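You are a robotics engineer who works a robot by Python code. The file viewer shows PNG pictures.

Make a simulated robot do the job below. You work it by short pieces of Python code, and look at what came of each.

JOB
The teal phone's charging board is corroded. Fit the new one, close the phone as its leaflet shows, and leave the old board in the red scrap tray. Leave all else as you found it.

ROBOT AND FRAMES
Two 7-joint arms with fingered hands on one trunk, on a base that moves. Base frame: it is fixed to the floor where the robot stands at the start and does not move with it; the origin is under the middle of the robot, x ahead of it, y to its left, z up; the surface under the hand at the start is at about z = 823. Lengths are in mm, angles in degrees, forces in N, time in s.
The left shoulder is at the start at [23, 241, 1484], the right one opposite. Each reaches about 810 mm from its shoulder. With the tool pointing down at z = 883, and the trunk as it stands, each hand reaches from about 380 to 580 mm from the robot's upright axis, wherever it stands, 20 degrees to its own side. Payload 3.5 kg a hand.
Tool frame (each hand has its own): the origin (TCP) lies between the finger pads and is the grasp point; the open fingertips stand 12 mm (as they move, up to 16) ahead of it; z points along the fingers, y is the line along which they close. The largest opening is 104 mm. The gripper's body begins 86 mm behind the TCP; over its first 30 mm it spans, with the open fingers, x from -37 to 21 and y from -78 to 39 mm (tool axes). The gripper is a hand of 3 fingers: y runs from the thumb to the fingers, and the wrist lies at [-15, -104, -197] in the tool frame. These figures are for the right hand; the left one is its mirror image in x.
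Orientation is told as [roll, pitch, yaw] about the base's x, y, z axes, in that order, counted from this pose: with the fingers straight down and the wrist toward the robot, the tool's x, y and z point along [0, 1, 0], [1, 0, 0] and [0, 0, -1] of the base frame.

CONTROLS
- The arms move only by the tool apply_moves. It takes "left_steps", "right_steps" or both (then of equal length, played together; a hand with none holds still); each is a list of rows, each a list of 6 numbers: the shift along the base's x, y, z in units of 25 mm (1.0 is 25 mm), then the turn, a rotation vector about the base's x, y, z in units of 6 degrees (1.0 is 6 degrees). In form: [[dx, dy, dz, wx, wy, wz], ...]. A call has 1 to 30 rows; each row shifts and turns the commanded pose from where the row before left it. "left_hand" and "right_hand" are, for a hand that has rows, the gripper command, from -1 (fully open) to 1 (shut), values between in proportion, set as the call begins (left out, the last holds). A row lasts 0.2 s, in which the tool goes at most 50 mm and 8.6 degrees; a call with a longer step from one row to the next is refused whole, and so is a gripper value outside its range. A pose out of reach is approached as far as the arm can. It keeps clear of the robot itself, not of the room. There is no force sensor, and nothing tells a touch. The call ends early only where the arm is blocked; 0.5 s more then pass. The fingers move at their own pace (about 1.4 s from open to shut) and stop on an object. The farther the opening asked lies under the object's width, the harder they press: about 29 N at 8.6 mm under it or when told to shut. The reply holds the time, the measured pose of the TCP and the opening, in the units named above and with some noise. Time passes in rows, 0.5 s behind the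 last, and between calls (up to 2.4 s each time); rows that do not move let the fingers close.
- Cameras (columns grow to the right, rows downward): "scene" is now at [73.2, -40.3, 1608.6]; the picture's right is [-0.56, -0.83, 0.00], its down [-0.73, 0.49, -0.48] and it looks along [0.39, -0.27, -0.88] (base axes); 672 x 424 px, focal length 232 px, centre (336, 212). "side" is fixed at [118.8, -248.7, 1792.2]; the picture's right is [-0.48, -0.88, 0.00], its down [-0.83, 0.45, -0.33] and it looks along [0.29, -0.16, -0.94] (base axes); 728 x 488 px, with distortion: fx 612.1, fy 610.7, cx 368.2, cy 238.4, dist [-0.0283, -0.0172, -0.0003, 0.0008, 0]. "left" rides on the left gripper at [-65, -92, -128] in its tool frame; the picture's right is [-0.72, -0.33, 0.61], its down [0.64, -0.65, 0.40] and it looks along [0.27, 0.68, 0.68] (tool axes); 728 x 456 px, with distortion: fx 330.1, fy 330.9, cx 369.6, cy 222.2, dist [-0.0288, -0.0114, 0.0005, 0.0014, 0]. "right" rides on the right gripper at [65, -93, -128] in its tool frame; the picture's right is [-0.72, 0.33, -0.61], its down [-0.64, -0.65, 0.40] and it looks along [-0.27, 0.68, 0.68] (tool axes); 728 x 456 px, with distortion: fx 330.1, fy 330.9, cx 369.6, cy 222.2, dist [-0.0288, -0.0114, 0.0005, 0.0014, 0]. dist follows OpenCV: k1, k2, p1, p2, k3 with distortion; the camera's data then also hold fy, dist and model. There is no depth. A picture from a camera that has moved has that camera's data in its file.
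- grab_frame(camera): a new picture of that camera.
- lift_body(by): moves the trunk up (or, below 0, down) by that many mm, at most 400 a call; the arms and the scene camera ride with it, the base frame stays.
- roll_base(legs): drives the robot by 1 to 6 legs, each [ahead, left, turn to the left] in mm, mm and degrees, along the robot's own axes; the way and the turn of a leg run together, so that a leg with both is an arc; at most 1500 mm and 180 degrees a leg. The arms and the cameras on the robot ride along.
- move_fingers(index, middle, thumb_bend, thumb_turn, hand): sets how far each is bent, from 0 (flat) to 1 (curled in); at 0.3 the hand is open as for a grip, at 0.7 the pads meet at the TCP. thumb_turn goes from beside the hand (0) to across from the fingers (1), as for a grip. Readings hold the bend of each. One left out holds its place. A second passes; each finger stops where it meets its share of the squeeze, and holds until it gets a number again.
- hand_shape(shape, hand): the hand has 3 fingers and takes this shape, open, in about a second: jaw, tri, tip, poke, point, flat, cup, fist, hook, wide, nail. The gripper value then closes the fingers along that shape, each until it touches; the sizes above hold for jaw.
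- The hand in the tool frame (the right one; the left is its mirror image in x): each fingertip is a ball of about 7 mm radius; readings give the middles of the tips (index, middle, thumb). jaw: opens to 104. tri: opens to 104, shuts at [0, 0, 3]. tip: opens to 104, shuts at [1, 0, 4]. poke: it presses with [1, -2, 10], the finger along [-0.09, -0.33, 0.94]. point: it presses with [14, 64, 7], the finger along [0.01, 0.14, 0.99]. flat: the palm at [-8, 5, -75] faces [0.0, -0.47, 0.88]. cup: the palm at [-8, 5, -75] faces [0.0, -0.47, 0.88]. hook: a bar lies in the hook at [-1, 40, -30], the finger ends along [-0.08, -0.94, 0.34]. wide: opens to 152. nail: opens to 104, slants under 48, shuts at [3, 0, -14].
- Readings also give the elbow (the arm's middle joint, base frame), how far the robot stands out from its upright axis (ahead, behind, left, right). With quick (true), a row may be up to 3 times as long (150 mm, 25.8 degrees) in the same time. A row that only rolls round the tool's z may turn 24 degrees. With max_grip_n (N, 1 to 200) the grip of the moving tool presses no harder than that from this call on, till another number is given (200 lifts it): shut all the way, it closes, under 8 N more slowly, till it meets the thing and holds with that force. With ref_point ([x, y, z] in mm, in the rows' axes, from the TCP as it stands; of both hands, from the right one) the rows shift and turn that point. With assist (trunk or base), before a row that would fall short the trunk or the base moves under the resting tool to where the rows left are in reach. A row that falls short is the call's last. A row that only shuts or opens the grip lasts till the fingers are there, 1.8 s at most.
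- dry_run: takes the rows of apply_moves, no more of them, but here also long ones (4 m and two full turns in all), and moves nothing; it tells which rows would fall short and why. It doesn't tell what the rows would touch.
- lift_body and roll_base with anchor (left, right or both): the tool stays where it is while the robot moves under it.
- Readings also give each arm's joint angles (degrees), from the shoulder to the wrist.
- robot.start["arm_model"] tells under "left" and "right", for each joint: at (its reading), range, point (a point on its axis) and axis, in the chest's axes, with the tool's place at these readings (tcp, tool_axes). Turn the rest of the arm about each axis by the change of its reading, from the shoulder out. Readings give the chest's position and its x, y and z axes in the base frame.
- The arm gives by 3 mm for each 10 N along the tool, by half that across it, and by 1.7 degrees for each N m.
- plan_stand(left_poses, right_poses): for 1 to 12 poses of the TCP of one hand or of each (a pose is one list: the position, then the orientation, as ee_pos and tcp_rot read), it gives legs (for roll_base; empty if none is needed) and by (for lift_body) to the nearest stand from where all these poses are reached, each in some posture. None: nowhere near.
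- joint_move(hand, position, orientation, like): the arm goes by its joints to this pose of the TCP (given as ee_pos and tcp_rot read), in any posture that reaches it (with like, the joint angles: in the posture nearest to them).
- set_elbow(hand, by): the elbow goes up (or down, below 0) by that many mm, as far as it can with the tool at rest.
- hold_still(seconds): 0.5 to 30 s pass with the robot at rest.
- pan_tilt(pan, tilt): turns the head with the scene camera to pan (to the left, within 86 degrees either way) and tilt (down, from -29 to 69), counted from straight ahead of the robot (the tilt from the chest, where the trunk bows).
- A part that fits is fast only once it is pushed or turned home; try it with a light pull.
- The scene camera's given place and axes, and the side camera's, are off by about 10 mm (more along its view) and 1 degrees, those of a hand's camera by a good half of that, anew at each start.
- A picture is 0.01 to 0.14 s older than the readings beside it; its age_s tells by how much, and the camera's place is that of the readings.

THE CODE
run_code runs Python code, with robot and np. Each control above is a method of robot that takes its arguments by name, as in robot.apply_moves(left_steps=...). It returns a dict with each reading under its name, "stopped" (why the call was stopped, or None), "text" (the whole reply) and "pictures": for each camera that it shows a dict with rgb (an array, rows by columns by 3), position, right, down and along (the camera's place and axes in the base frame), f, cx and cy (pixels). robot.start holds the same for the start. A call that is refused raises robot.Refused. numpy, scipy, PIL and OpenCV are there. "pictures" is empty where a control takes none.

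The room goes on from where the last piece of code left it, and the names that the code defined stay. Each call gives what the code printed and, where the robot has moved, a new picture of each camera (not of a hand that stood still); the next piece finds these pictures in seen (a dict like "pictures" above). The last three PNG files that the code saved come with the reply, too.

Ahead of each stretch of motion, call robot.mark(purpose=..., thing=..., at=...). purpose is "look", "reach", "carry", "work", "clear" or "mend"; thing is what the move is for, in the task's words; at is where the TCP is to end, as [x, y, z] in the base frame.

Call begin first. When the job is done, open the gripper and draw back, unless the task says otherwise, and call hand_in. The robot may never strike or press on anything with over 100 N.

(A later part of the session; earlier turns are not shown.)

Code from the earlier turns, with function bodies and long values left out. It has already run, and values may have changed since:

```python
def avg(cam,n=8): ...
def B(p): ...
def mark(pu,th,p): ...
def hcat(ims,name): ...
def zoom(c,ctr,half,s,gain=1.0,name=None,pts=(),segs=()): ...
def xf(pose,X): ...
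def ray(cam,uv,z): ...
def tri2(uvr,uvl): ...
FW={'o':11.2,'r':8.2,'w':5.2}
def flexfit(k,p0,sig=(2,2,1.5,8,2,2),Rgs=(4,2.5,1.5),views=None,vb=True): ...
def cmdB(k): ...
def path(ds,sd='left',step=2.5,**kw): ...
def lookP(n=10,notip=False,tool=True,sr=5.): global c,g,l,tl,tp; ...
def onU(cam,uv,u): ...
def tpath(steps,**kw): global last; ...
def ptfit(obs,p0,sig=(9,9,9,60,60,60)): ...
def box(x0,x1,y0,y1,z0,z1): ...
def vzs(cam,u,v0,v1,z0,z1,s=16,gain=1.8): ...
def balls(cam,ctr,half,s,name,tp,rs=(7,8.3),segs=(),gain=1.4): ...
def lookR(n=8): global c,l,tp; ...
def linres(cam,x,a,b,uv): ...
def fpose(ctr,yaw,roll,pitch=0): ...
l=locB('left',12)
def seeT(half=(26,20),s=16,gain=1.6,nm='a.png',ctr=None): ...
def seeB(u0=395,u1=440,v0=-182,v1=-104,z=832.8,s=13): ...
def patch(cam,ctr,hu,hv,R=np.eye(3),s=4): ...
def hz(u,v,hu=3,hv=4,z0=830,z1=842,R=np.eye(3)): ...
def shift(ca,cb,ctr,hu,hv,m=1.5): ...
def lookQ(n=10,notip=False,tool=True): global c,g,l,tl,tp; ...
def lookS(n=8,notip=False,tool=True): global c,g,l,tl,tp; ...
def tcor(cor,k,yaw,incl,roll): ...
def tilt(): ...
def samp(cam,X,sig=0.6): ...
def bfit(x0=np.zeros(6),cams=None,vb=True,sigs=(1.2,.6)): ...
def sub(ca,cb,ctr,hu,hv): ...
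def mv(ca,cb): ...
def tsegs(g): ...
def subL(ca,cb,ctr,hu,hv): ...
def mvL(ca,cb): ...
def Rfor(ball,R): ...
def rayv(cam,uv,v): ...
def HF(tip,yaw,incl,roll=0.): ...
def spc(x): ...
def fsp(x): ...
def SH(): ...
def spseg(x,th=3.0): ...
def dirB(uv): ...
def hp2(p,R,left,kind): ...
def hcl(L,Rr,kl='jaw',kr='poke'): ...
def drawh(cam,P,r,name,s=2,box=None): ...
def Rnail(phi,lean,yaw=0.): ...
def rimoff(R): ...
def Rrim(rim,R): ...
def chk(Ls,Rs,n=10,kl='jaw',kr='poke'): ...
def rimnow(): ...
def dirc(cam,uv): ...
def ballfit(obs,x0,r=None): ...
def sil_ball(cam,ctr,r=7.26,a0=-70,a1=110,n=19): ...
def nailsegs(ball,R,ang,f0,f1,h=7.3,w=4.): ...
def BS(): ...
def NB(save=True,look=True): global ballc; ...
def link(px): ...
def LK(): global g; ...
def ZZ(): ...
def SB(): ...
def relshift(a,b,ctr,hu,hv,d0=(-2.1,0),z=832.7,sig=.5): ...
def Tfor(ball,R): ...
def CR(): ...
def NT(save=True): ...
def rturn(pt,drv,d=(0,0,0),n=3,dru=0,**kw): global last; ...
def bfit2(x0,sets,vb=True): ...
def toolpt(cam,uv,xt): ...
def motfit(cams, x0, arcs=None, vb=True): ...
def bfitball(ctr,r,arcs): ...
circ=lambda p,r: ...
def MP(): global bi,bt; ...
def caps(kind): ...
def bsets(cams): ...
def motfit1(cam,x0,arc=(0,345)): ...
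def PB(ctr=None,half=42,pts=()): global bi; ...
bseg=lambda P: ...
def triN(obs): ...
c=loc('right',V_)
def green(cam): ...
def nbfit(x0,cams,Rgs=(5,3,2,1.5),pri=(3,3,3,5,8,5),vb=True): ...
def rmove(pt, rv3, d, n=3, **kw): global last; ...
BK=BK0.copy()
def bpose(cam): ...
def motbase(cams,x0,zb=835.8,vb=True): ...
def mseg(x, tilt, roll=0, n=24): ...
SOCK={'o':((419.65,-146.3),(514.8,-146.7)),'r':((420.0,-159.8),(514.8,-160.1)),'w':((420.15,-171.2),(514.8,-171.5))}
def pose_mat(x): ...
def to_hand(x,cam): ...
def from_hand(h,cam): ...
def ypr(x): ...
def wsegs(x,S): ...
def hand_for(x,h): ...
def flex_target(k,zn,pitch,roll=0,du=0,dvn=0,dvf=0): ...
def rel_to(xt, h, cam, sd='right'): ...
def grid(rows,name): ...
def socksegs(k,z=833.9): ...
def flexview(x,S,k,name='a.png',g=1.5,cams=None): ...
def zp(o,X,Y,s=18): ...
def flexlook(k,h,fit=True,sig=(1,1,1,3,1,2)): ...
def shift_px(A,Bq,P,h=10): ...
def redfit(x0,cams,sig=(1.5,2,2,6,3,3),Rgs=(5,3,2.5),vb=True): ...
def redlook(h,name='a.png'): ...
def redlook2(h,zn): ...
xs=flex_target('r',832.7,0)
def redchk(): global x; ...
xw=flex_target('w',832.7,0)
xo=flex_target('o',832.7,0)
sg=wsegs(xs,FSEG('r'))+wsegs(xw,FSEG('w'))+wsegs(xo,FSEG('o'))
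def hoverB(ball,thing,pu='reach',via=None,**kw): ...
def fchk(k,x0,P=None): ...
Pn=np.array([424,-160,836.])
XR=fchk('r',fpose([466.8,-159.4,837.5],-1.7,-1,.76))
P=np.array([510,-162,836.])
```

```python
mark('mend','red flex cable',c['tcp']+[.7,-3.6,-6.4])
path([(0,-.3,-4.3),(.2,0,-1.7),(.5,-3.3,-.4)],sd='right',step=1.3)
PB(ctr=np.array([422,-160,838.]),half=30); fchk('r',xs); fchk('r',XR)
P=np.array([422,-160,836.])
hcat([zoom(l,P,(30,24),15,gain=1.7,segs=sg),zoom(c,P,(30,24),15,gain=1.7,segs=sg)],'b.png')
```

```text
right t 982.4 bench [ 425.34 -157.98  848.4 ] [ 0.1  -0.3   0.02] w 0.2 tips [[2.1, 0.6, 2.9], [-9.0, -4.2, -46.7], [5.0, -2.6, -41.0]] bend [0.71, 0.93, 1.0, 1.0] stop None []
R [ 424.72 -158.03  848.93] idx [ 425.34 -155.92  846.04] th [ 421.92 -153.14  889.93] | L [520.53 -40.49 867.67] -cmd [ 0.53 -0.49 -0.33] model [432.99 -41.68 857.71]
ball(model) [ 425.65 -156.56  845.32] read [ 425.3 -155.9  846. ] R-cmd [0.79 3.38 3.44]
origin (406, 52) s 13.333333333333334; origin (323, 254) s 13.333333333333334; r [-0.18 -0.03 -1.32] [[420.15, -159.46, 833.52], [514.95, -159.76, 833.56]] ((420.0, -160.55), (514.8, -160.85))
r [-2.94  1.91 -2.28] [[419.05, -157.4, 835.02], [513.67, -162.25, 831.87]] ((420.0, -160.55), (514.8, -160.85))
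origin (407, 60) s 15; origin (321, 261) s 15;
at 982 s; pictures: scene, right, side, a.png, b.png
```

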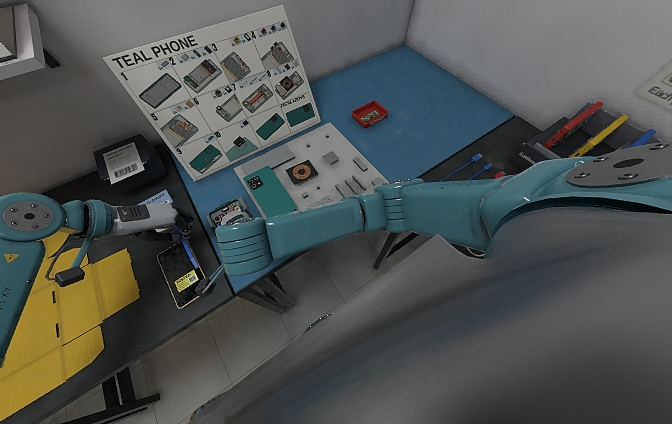

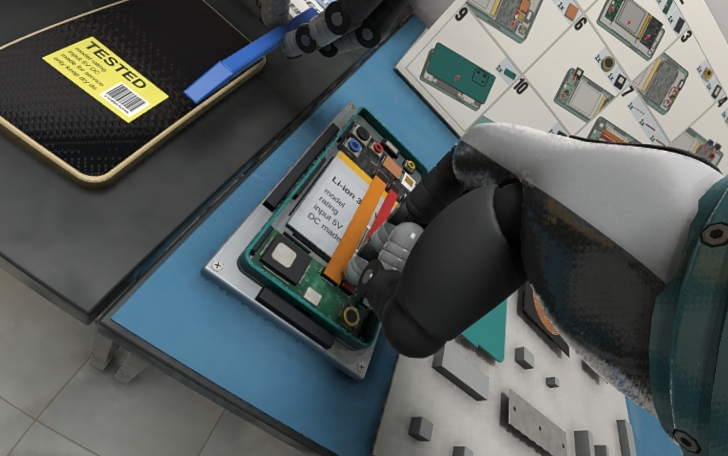

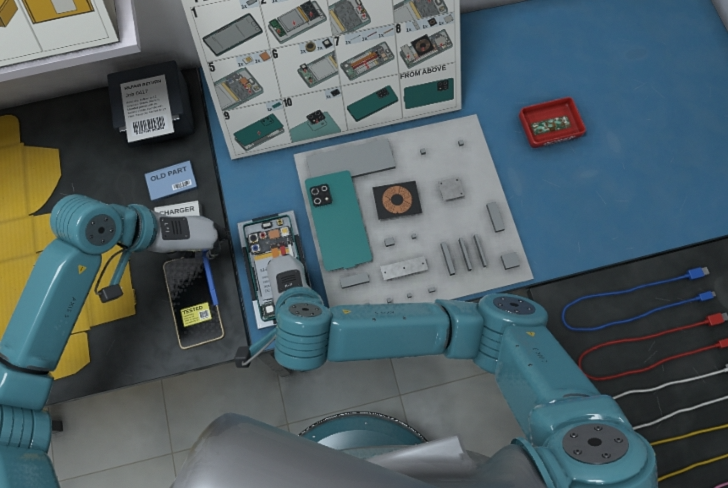

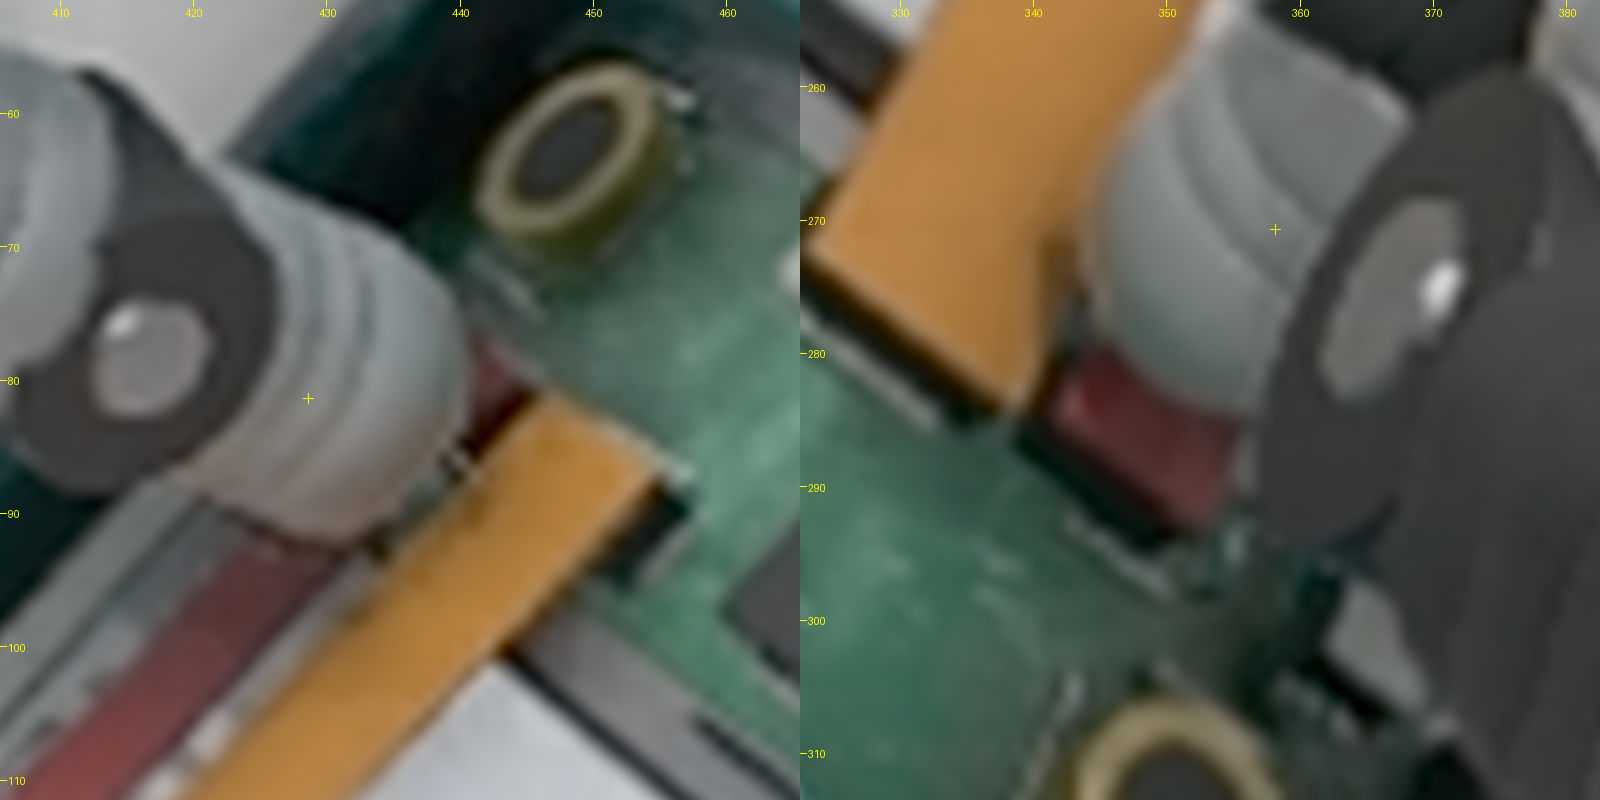

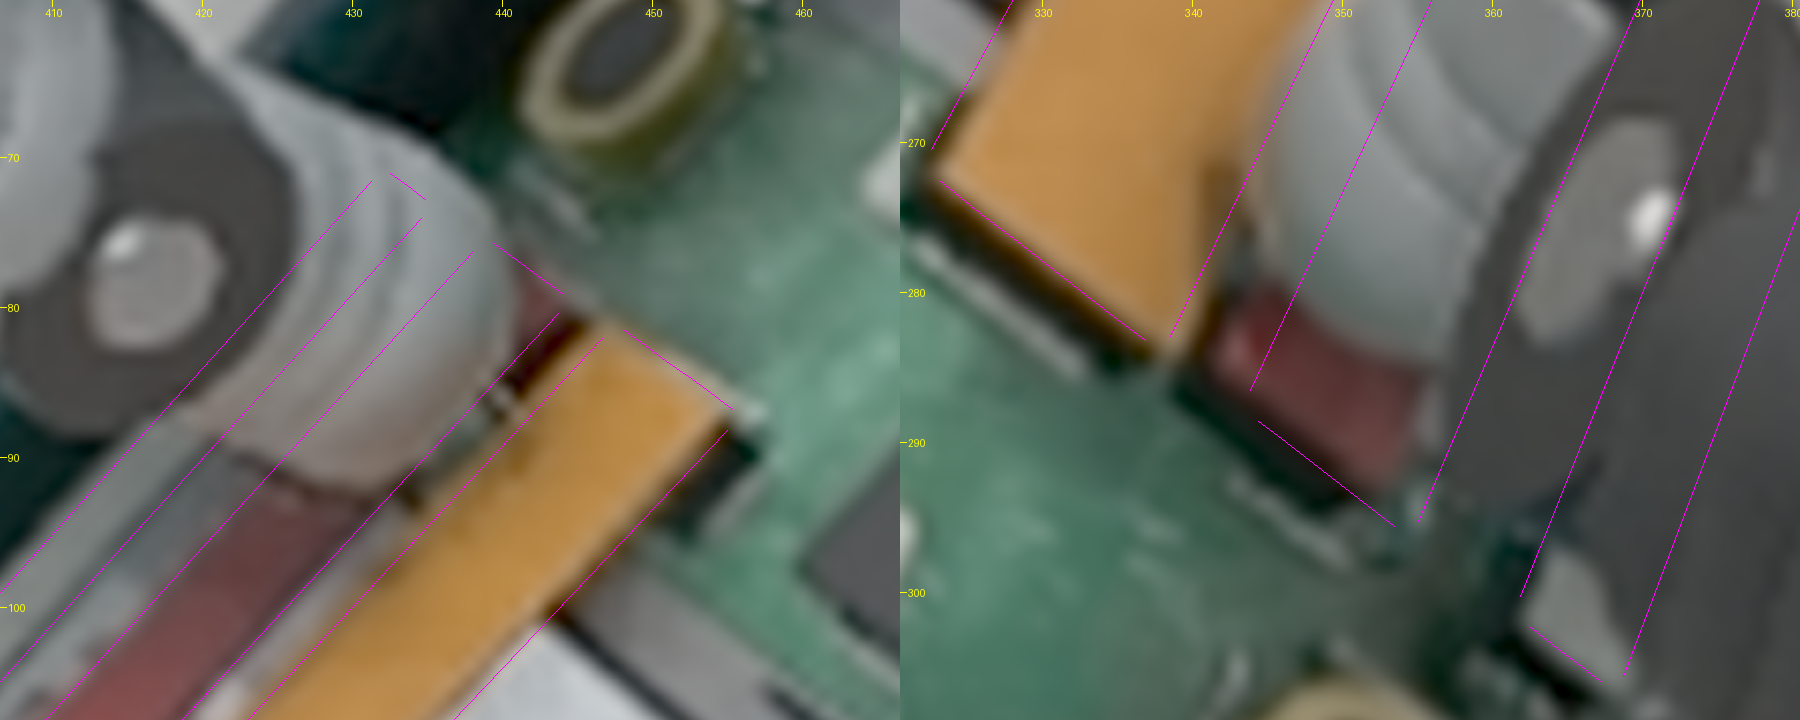

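```python
path([(0,-2.0,0)],sd='right',step=.7)
PB(ctr=np.array([422,-160,838.]),half=30); fchk('r',xs)
hcat([zoom(l,P,(30,24),15,gain=1.7,segs=sg),zoom(c,P,(30,24),15,gain=1.7,segs=sg)],'b.png')
```

```text
right t 983.5 bench [ 424.84 -158.43  846.7 ] [ 0.2  -0.3   0.02] w 0.2 tips [[2.1, 0.6, 2.9], [-9.0, -4.2, -46.7], [5.0, -2.6, -41.0]] bend [0.71, 0.93, 1.0, 1.0] stop None []
R [ 425.16 -159.41  848.94] idx [ 425.78 -157.3   846.05] th [ 422.32 -154.55  889.94] | L [520.7  -40.45 867.85] -cmd [ 0.7  -0.45 -0.15] model [433.16 -41.62 857.88]
ball(model) [ 426.09 -157.94  845.33] read [ 425.8 -157.3  846.1] R-cmd [1.23 3.99 3.46]
origin (406, 52) s 13.333333333333334; origin (321, 253) s 13.333333333333334; r [-1.02  0.35 -1.78] [[420.27, -159.33, 833.56], [515.05, -161.02, 832.98]] ((420.0, -160.55), (514.8, -160.85))
origin (408, 60) s 15; origin (318, 260) s 15;
at 984 s; pictures: scene, side, a.png, b.png
```

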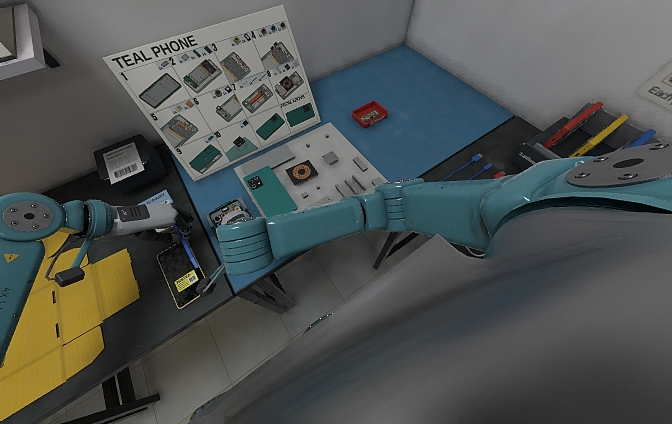

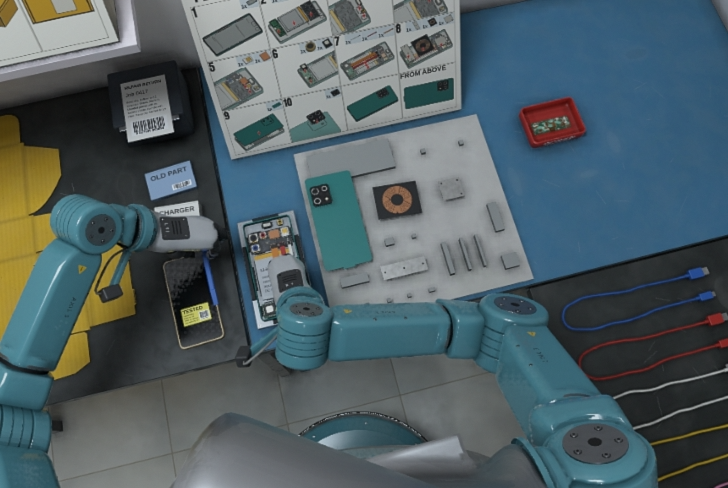

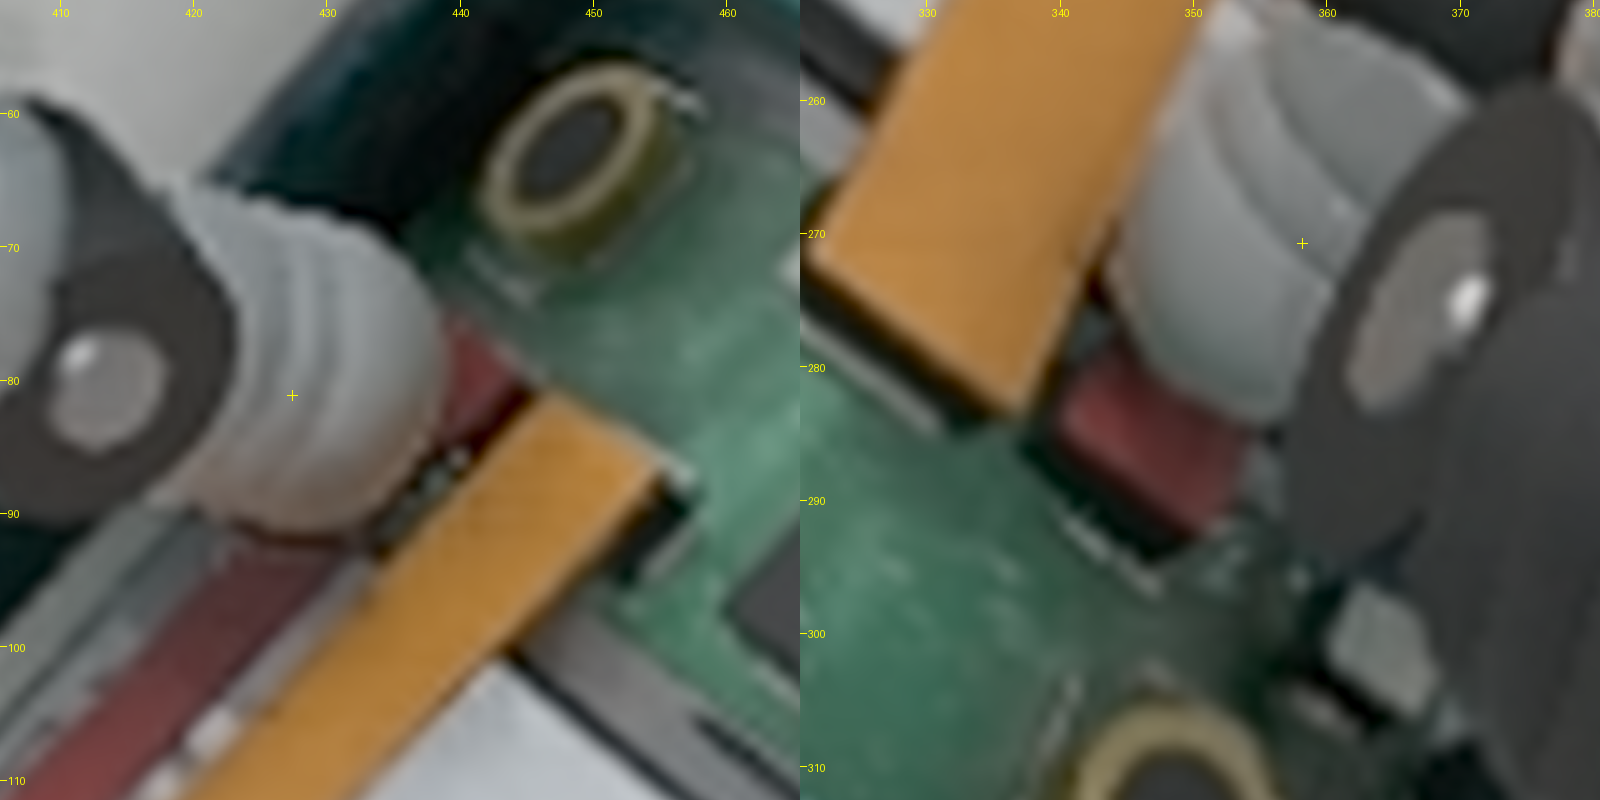

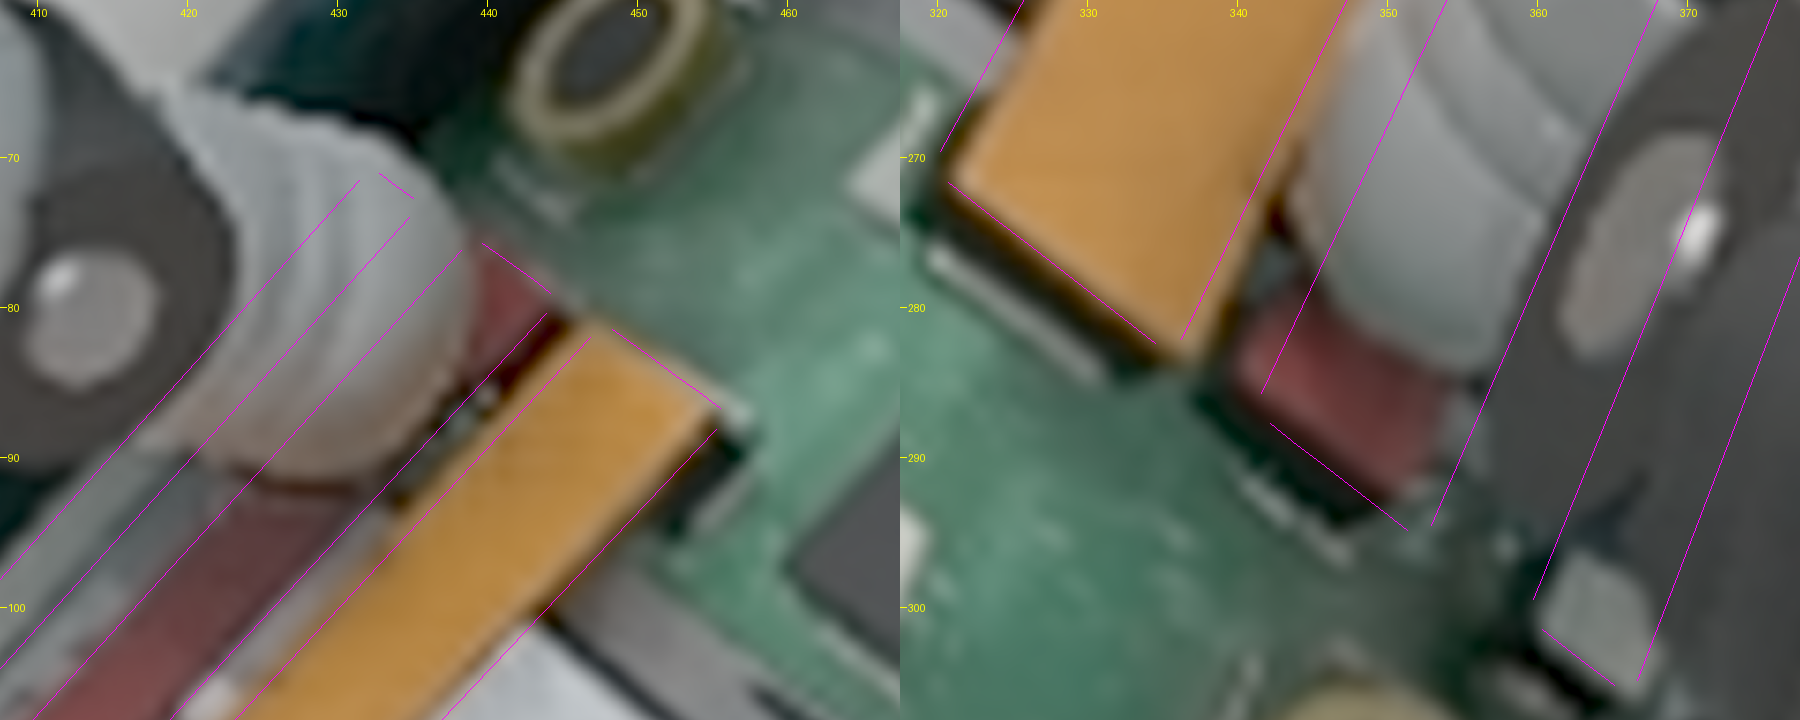

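```python
for z in (837.3,837.9): print(z,ray(c,(339.7,284.0),z),ray(c,(350.3,292.7),z),'left cam',ray(l,(444.0,79.3),z))
print('orange',ray(c,(320.5,272),836.7),ray(c,(336.6,284),836.7),FW)
```

```text
837.3 [ 417.62 -154.76  837.3 ] [ 417.38 -162.51  837.3 ] left cam [ 417.45 -156.41  837.3 ]
837.9 [ 417.22 -154.52  837.9 ] [ 416.97 -162.24  837.9 ] left cam [ 417.57 -155.59  837.9 ]
orange [ 416.61 -142.31  836.7 ] [ 416.83 -153.4   836.7 ] {'o': 11.2, 'r': 8.2, 'w': 5.2}
at 984 s; pictures: none, as the robot has not moved
```

```python
mark('mend','red flex cable',c['tcp']+[-3.5,4.5,-1.4])
path([(0,1.5,4.2),(-3,9.3,0),(0,0,-3.9),(0,-3.9,0)],sd='right',step=2.)
PB(ctr=np.array([422,-160,838.]),half=30); fchk('r',xs)
hcat([zoom(l,P,(30,24),15,gain=1.7,segs=sg),zoom(c,P,(30,24),15,gain=1.7,segs=sg)],'b.png')
```

```text
right t 986.5 bench [ 421.95 -152.57  845.6 ] [ 0.1  -0.2  -0.08] w 0.2 tips [[2.9, -0.3, 2.7], [-9.0, -4.2, -46.7], [5.0, -2.6, -41.0]] bend [0.71, 0.93, 1.0, 1.0] stop None []
R [ 421.12 -153.03  847.47] idx [ 420.83 -150.13  844.77] th [ 418.48 -147.99  888.47] | L [520.71 -40.45 867.77] -cmd [ 0.71 -0.45 -0.23] model [433.17 -41.65 857.83]
ball(model) [ 422.04 -151.57  843.85] read [ 420.8 -150.1  844.8] R-cmd [0.19 3.48 1.69]
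origin (406, 52) s 13.333333333333334; origin (333, 253) s 13.333333333333334; r [ 1.38 -0.95 -2.63] [[418.21, -161.44, 832.74], [512.97, -159.15, 834.32]] ((420.0, -160.55), (514.8, -160.85))
origin (408, 60) s 15; origin (331, 260) s 15;
at 986 s; pictures: scene, right, side, a.png, b.png
```

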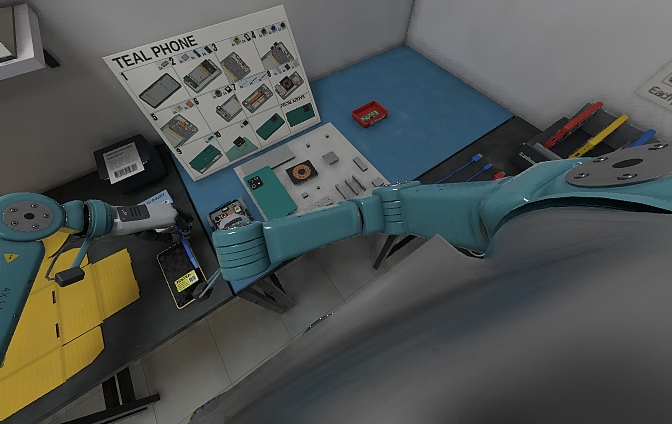

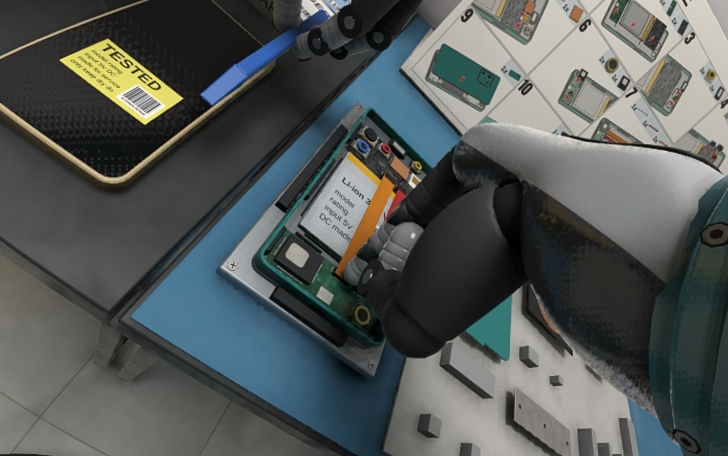

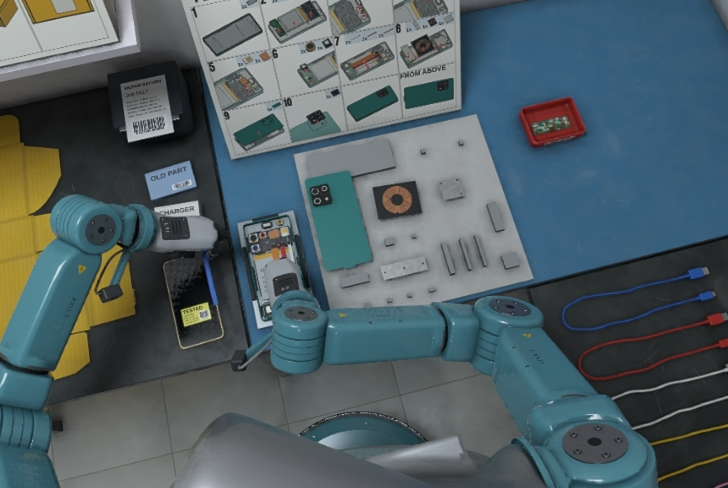

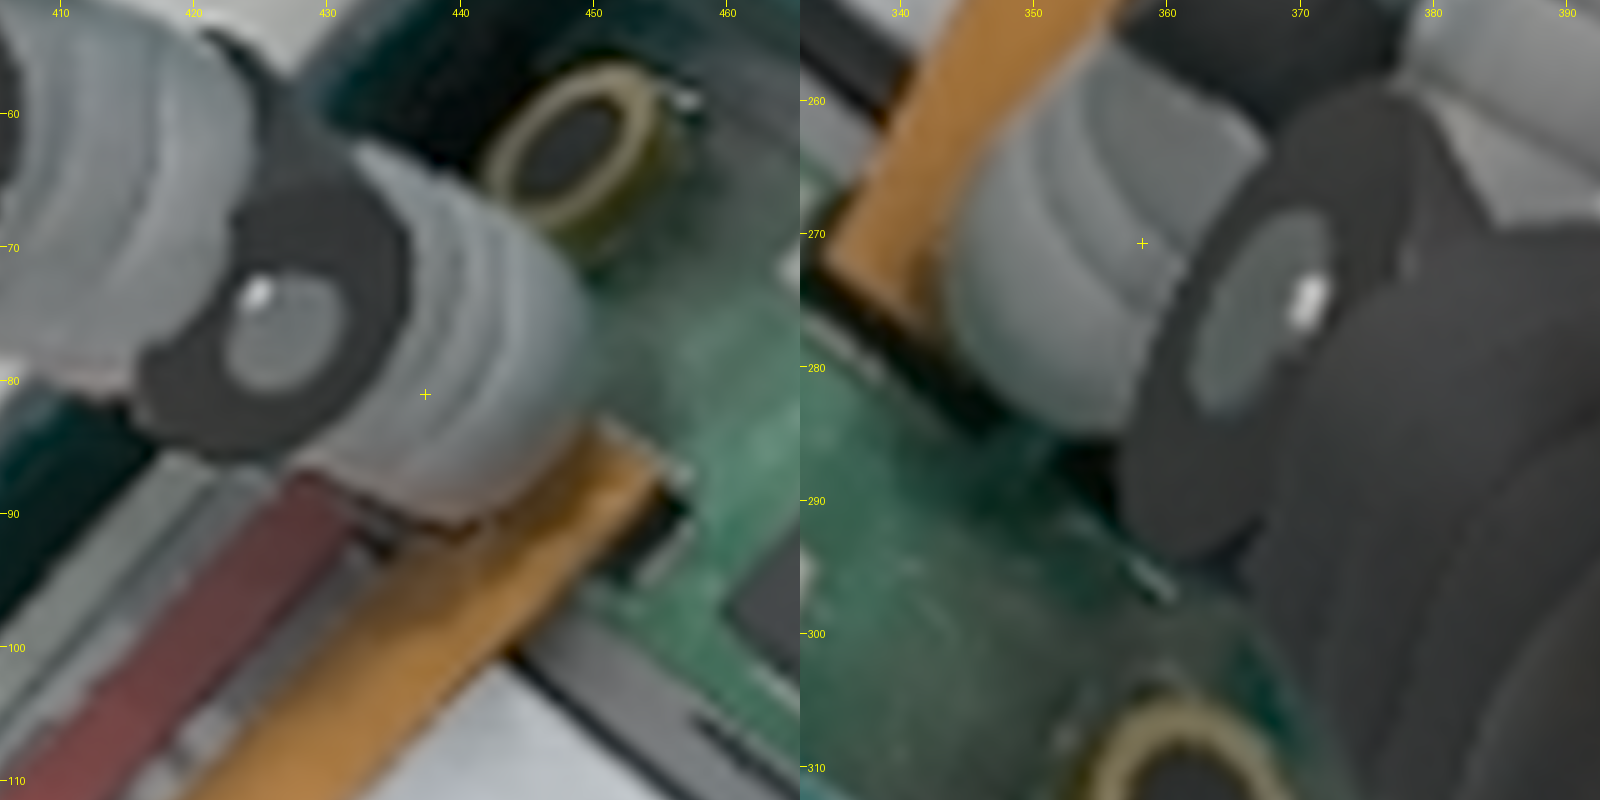

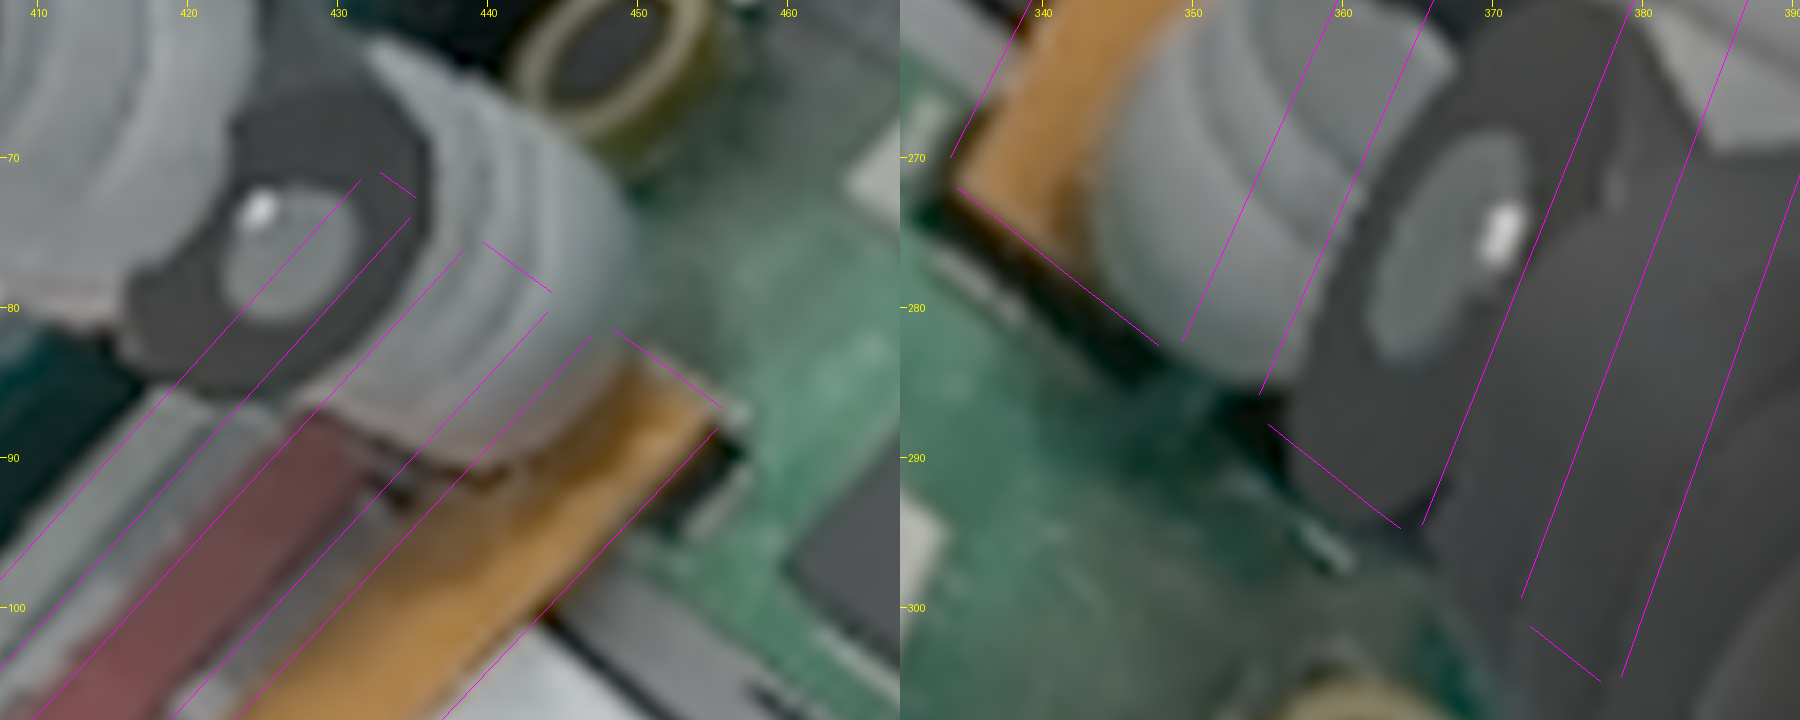

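```python
mark('work','orange flex cable',c['tcp']+[0,4,-2])
path([(0,1.5,1.8),(0,4.4,0),(0,0,-1.8),(0,0,-3.8),(0,0,.01)],sd='right',step=2.)
lookS(tool=False); print('loaded',(c['tcp']-cmdB('right')[0]).round(2),(c['tcp']+c['Rt']@BK).round(2))
mark('reach','red flex cable',c['tcp']+[8,-13,9])
path([(0,0,6),(10,-13,5)],sd='right',step=5.)
PB(ctr=np.array([422,-160,838.]),half=30); fchk('r',xs); fchk('o',xo); fchk('w',xw)
hcat([zoom(l,P,(30,24),15,gain=1.7,segs=sg),zoom(c,P,(30,24),15,gain=1.7,segs=sg)],'b.png')
```

```text
right t 988.2 bench [ 423.58 -148.21  847.2 ] [ 0.1  -0.5  -0.18] w 0.2 tips [[2.7, 0.6, 2.6], [-9.0, -4.2, -46.7], [5.0, -2.6, -41.0]] bend [0.71, 0.93, 1.0, 1.0] stop None []
R [ 423.12 -149.32  847.78] idx [ 423.76 -146.63  845.19] th [ 420.25 -144.27  888.76] | L [520.58 -40.77 868.17] -cmd [ 0.58 -0.77  0.17] model [433.04 -41.95 858.2 ]
loaded [2.19 1.29 5.79] [ 424.07 -147.87  844.17]
right t 989.4 bench [ 430.84 -161.18  853.  ] [-0.1   0.   -0.18] w 0.2 tips [[1.4, 1.9, 2.8], [-9.0, -4.2, -46.7], [5.0, -2.6, -41.0]] bend [0.71, 0.93, 1.0, 1.0] stop None []
R [ 431.1  -162.23  854.92] idx [ 433.   -160.84  852.11] th [ 428.53 -157.14  895.91] | L [520.77 -40.58 867.93] -cmd [ 0.77 -0.58 -0.07] model [433.24 -41.77 857.97]
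ball(model) [ 432.01 -160.78  851.29] read [ 433.  -160.8  852.1] R-cmd [0.17 1.38 1.92]
origin (406, 52) s 13.333333333333334; origin (307, 261) s 13.333333333333334; r [-0.66  0.11 -2.12] [[419.56, -158.79, 833.79], [514.35, -159.88, 833.6]] ((420.0, -160.55), (514.8, -160.85))
o [ 0.02  0.38 -1.19] [[419.42, -147.28, 833.28], [514.21, -147.24, 832.66]] ((419.75, -147.15), (514.7, -147.35))
w [-1.12  0.51  1.19] [[420.14, -172.14, 833.19], [514.92, -174.0, 832.35]] ((420.15, -172.25), (514.8, -172.45))
origin (408, 60) s 15; origin (305, 268) s 15;
at 989 s; pictures: scene, right, side, a.png, b.png
```

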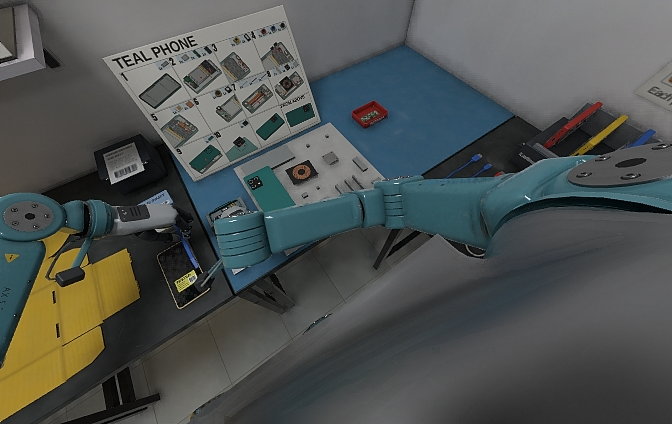

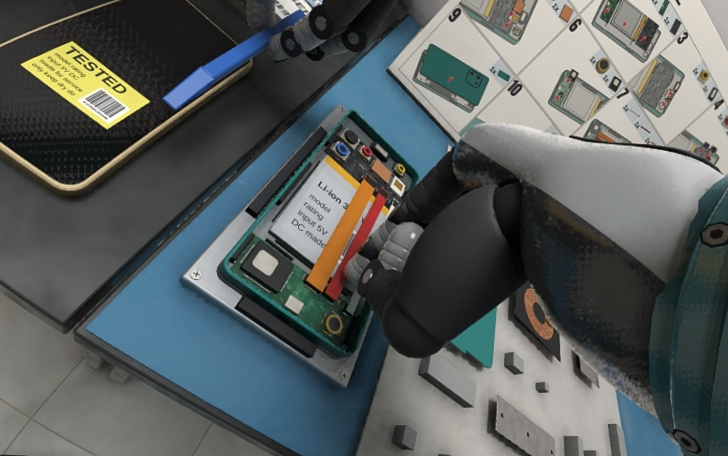

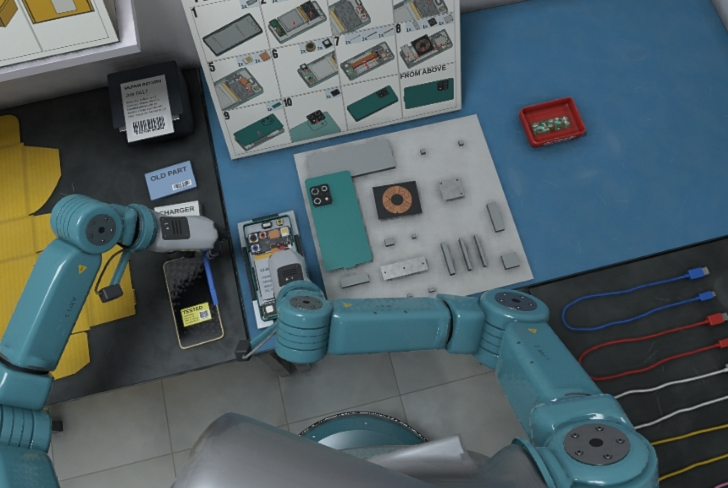

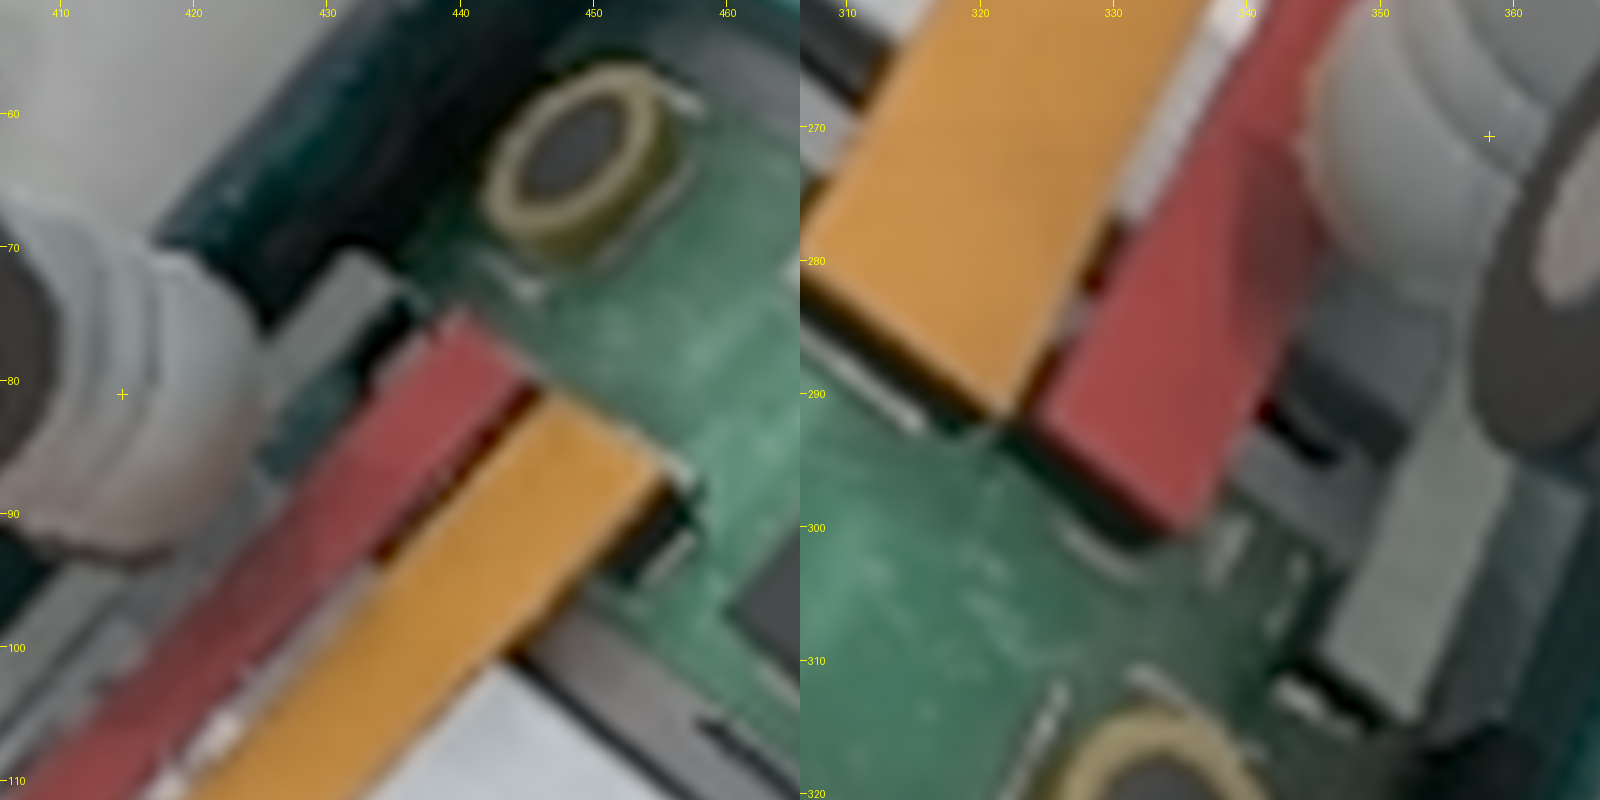

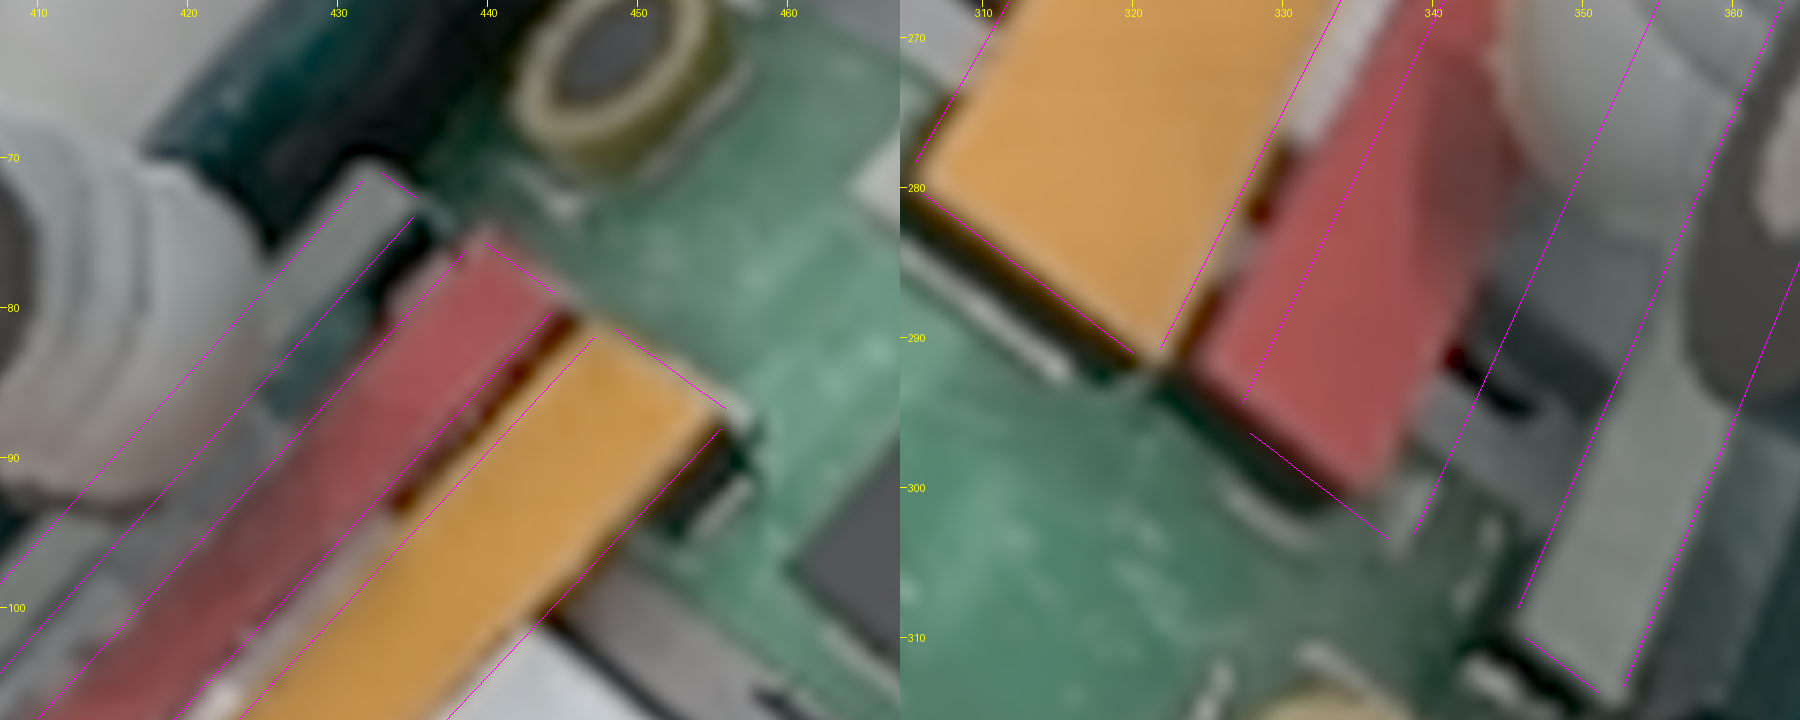

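```python
for z in (837.9,838.3): print(z,ray(c,(324.2,291.8),z),ray(c,(335.3,300.6),z),'left cam',ray(l,(445.2,79.6),z),ray(l,(440.3,74.8),z))
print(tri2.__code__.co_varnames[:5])
x=fchk('r',XR)
P2=np.array([510,-162,836.])
grid([[zoom(l,P2,(22,18),20,gain=1.7,segs=s_),zoom(c,P2,(16,13),27.7,gain=1.7,segs=s_)] for s_ in ((),sg)],'a.png')
cs=avg('side',6)
zoom(c,(490,90),(150,90),6,name='b.png')
```

```text
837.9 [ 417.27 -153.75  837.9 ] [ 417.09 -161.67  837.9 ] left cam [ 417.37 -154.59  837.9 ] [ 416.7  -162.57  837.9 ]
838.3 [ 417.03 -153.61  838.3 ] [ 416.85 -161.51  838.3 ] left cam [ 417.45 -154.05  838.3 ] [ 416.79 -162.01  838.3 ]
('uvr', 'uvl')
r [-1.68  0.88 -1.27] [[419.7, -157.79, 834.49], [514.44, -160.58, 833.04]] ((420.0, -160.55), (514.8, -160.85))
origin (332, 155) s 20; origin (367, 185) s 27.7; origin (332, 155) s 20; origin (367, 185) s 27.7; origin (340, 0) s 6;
at 989 s; pictures: a.png, b.png
```

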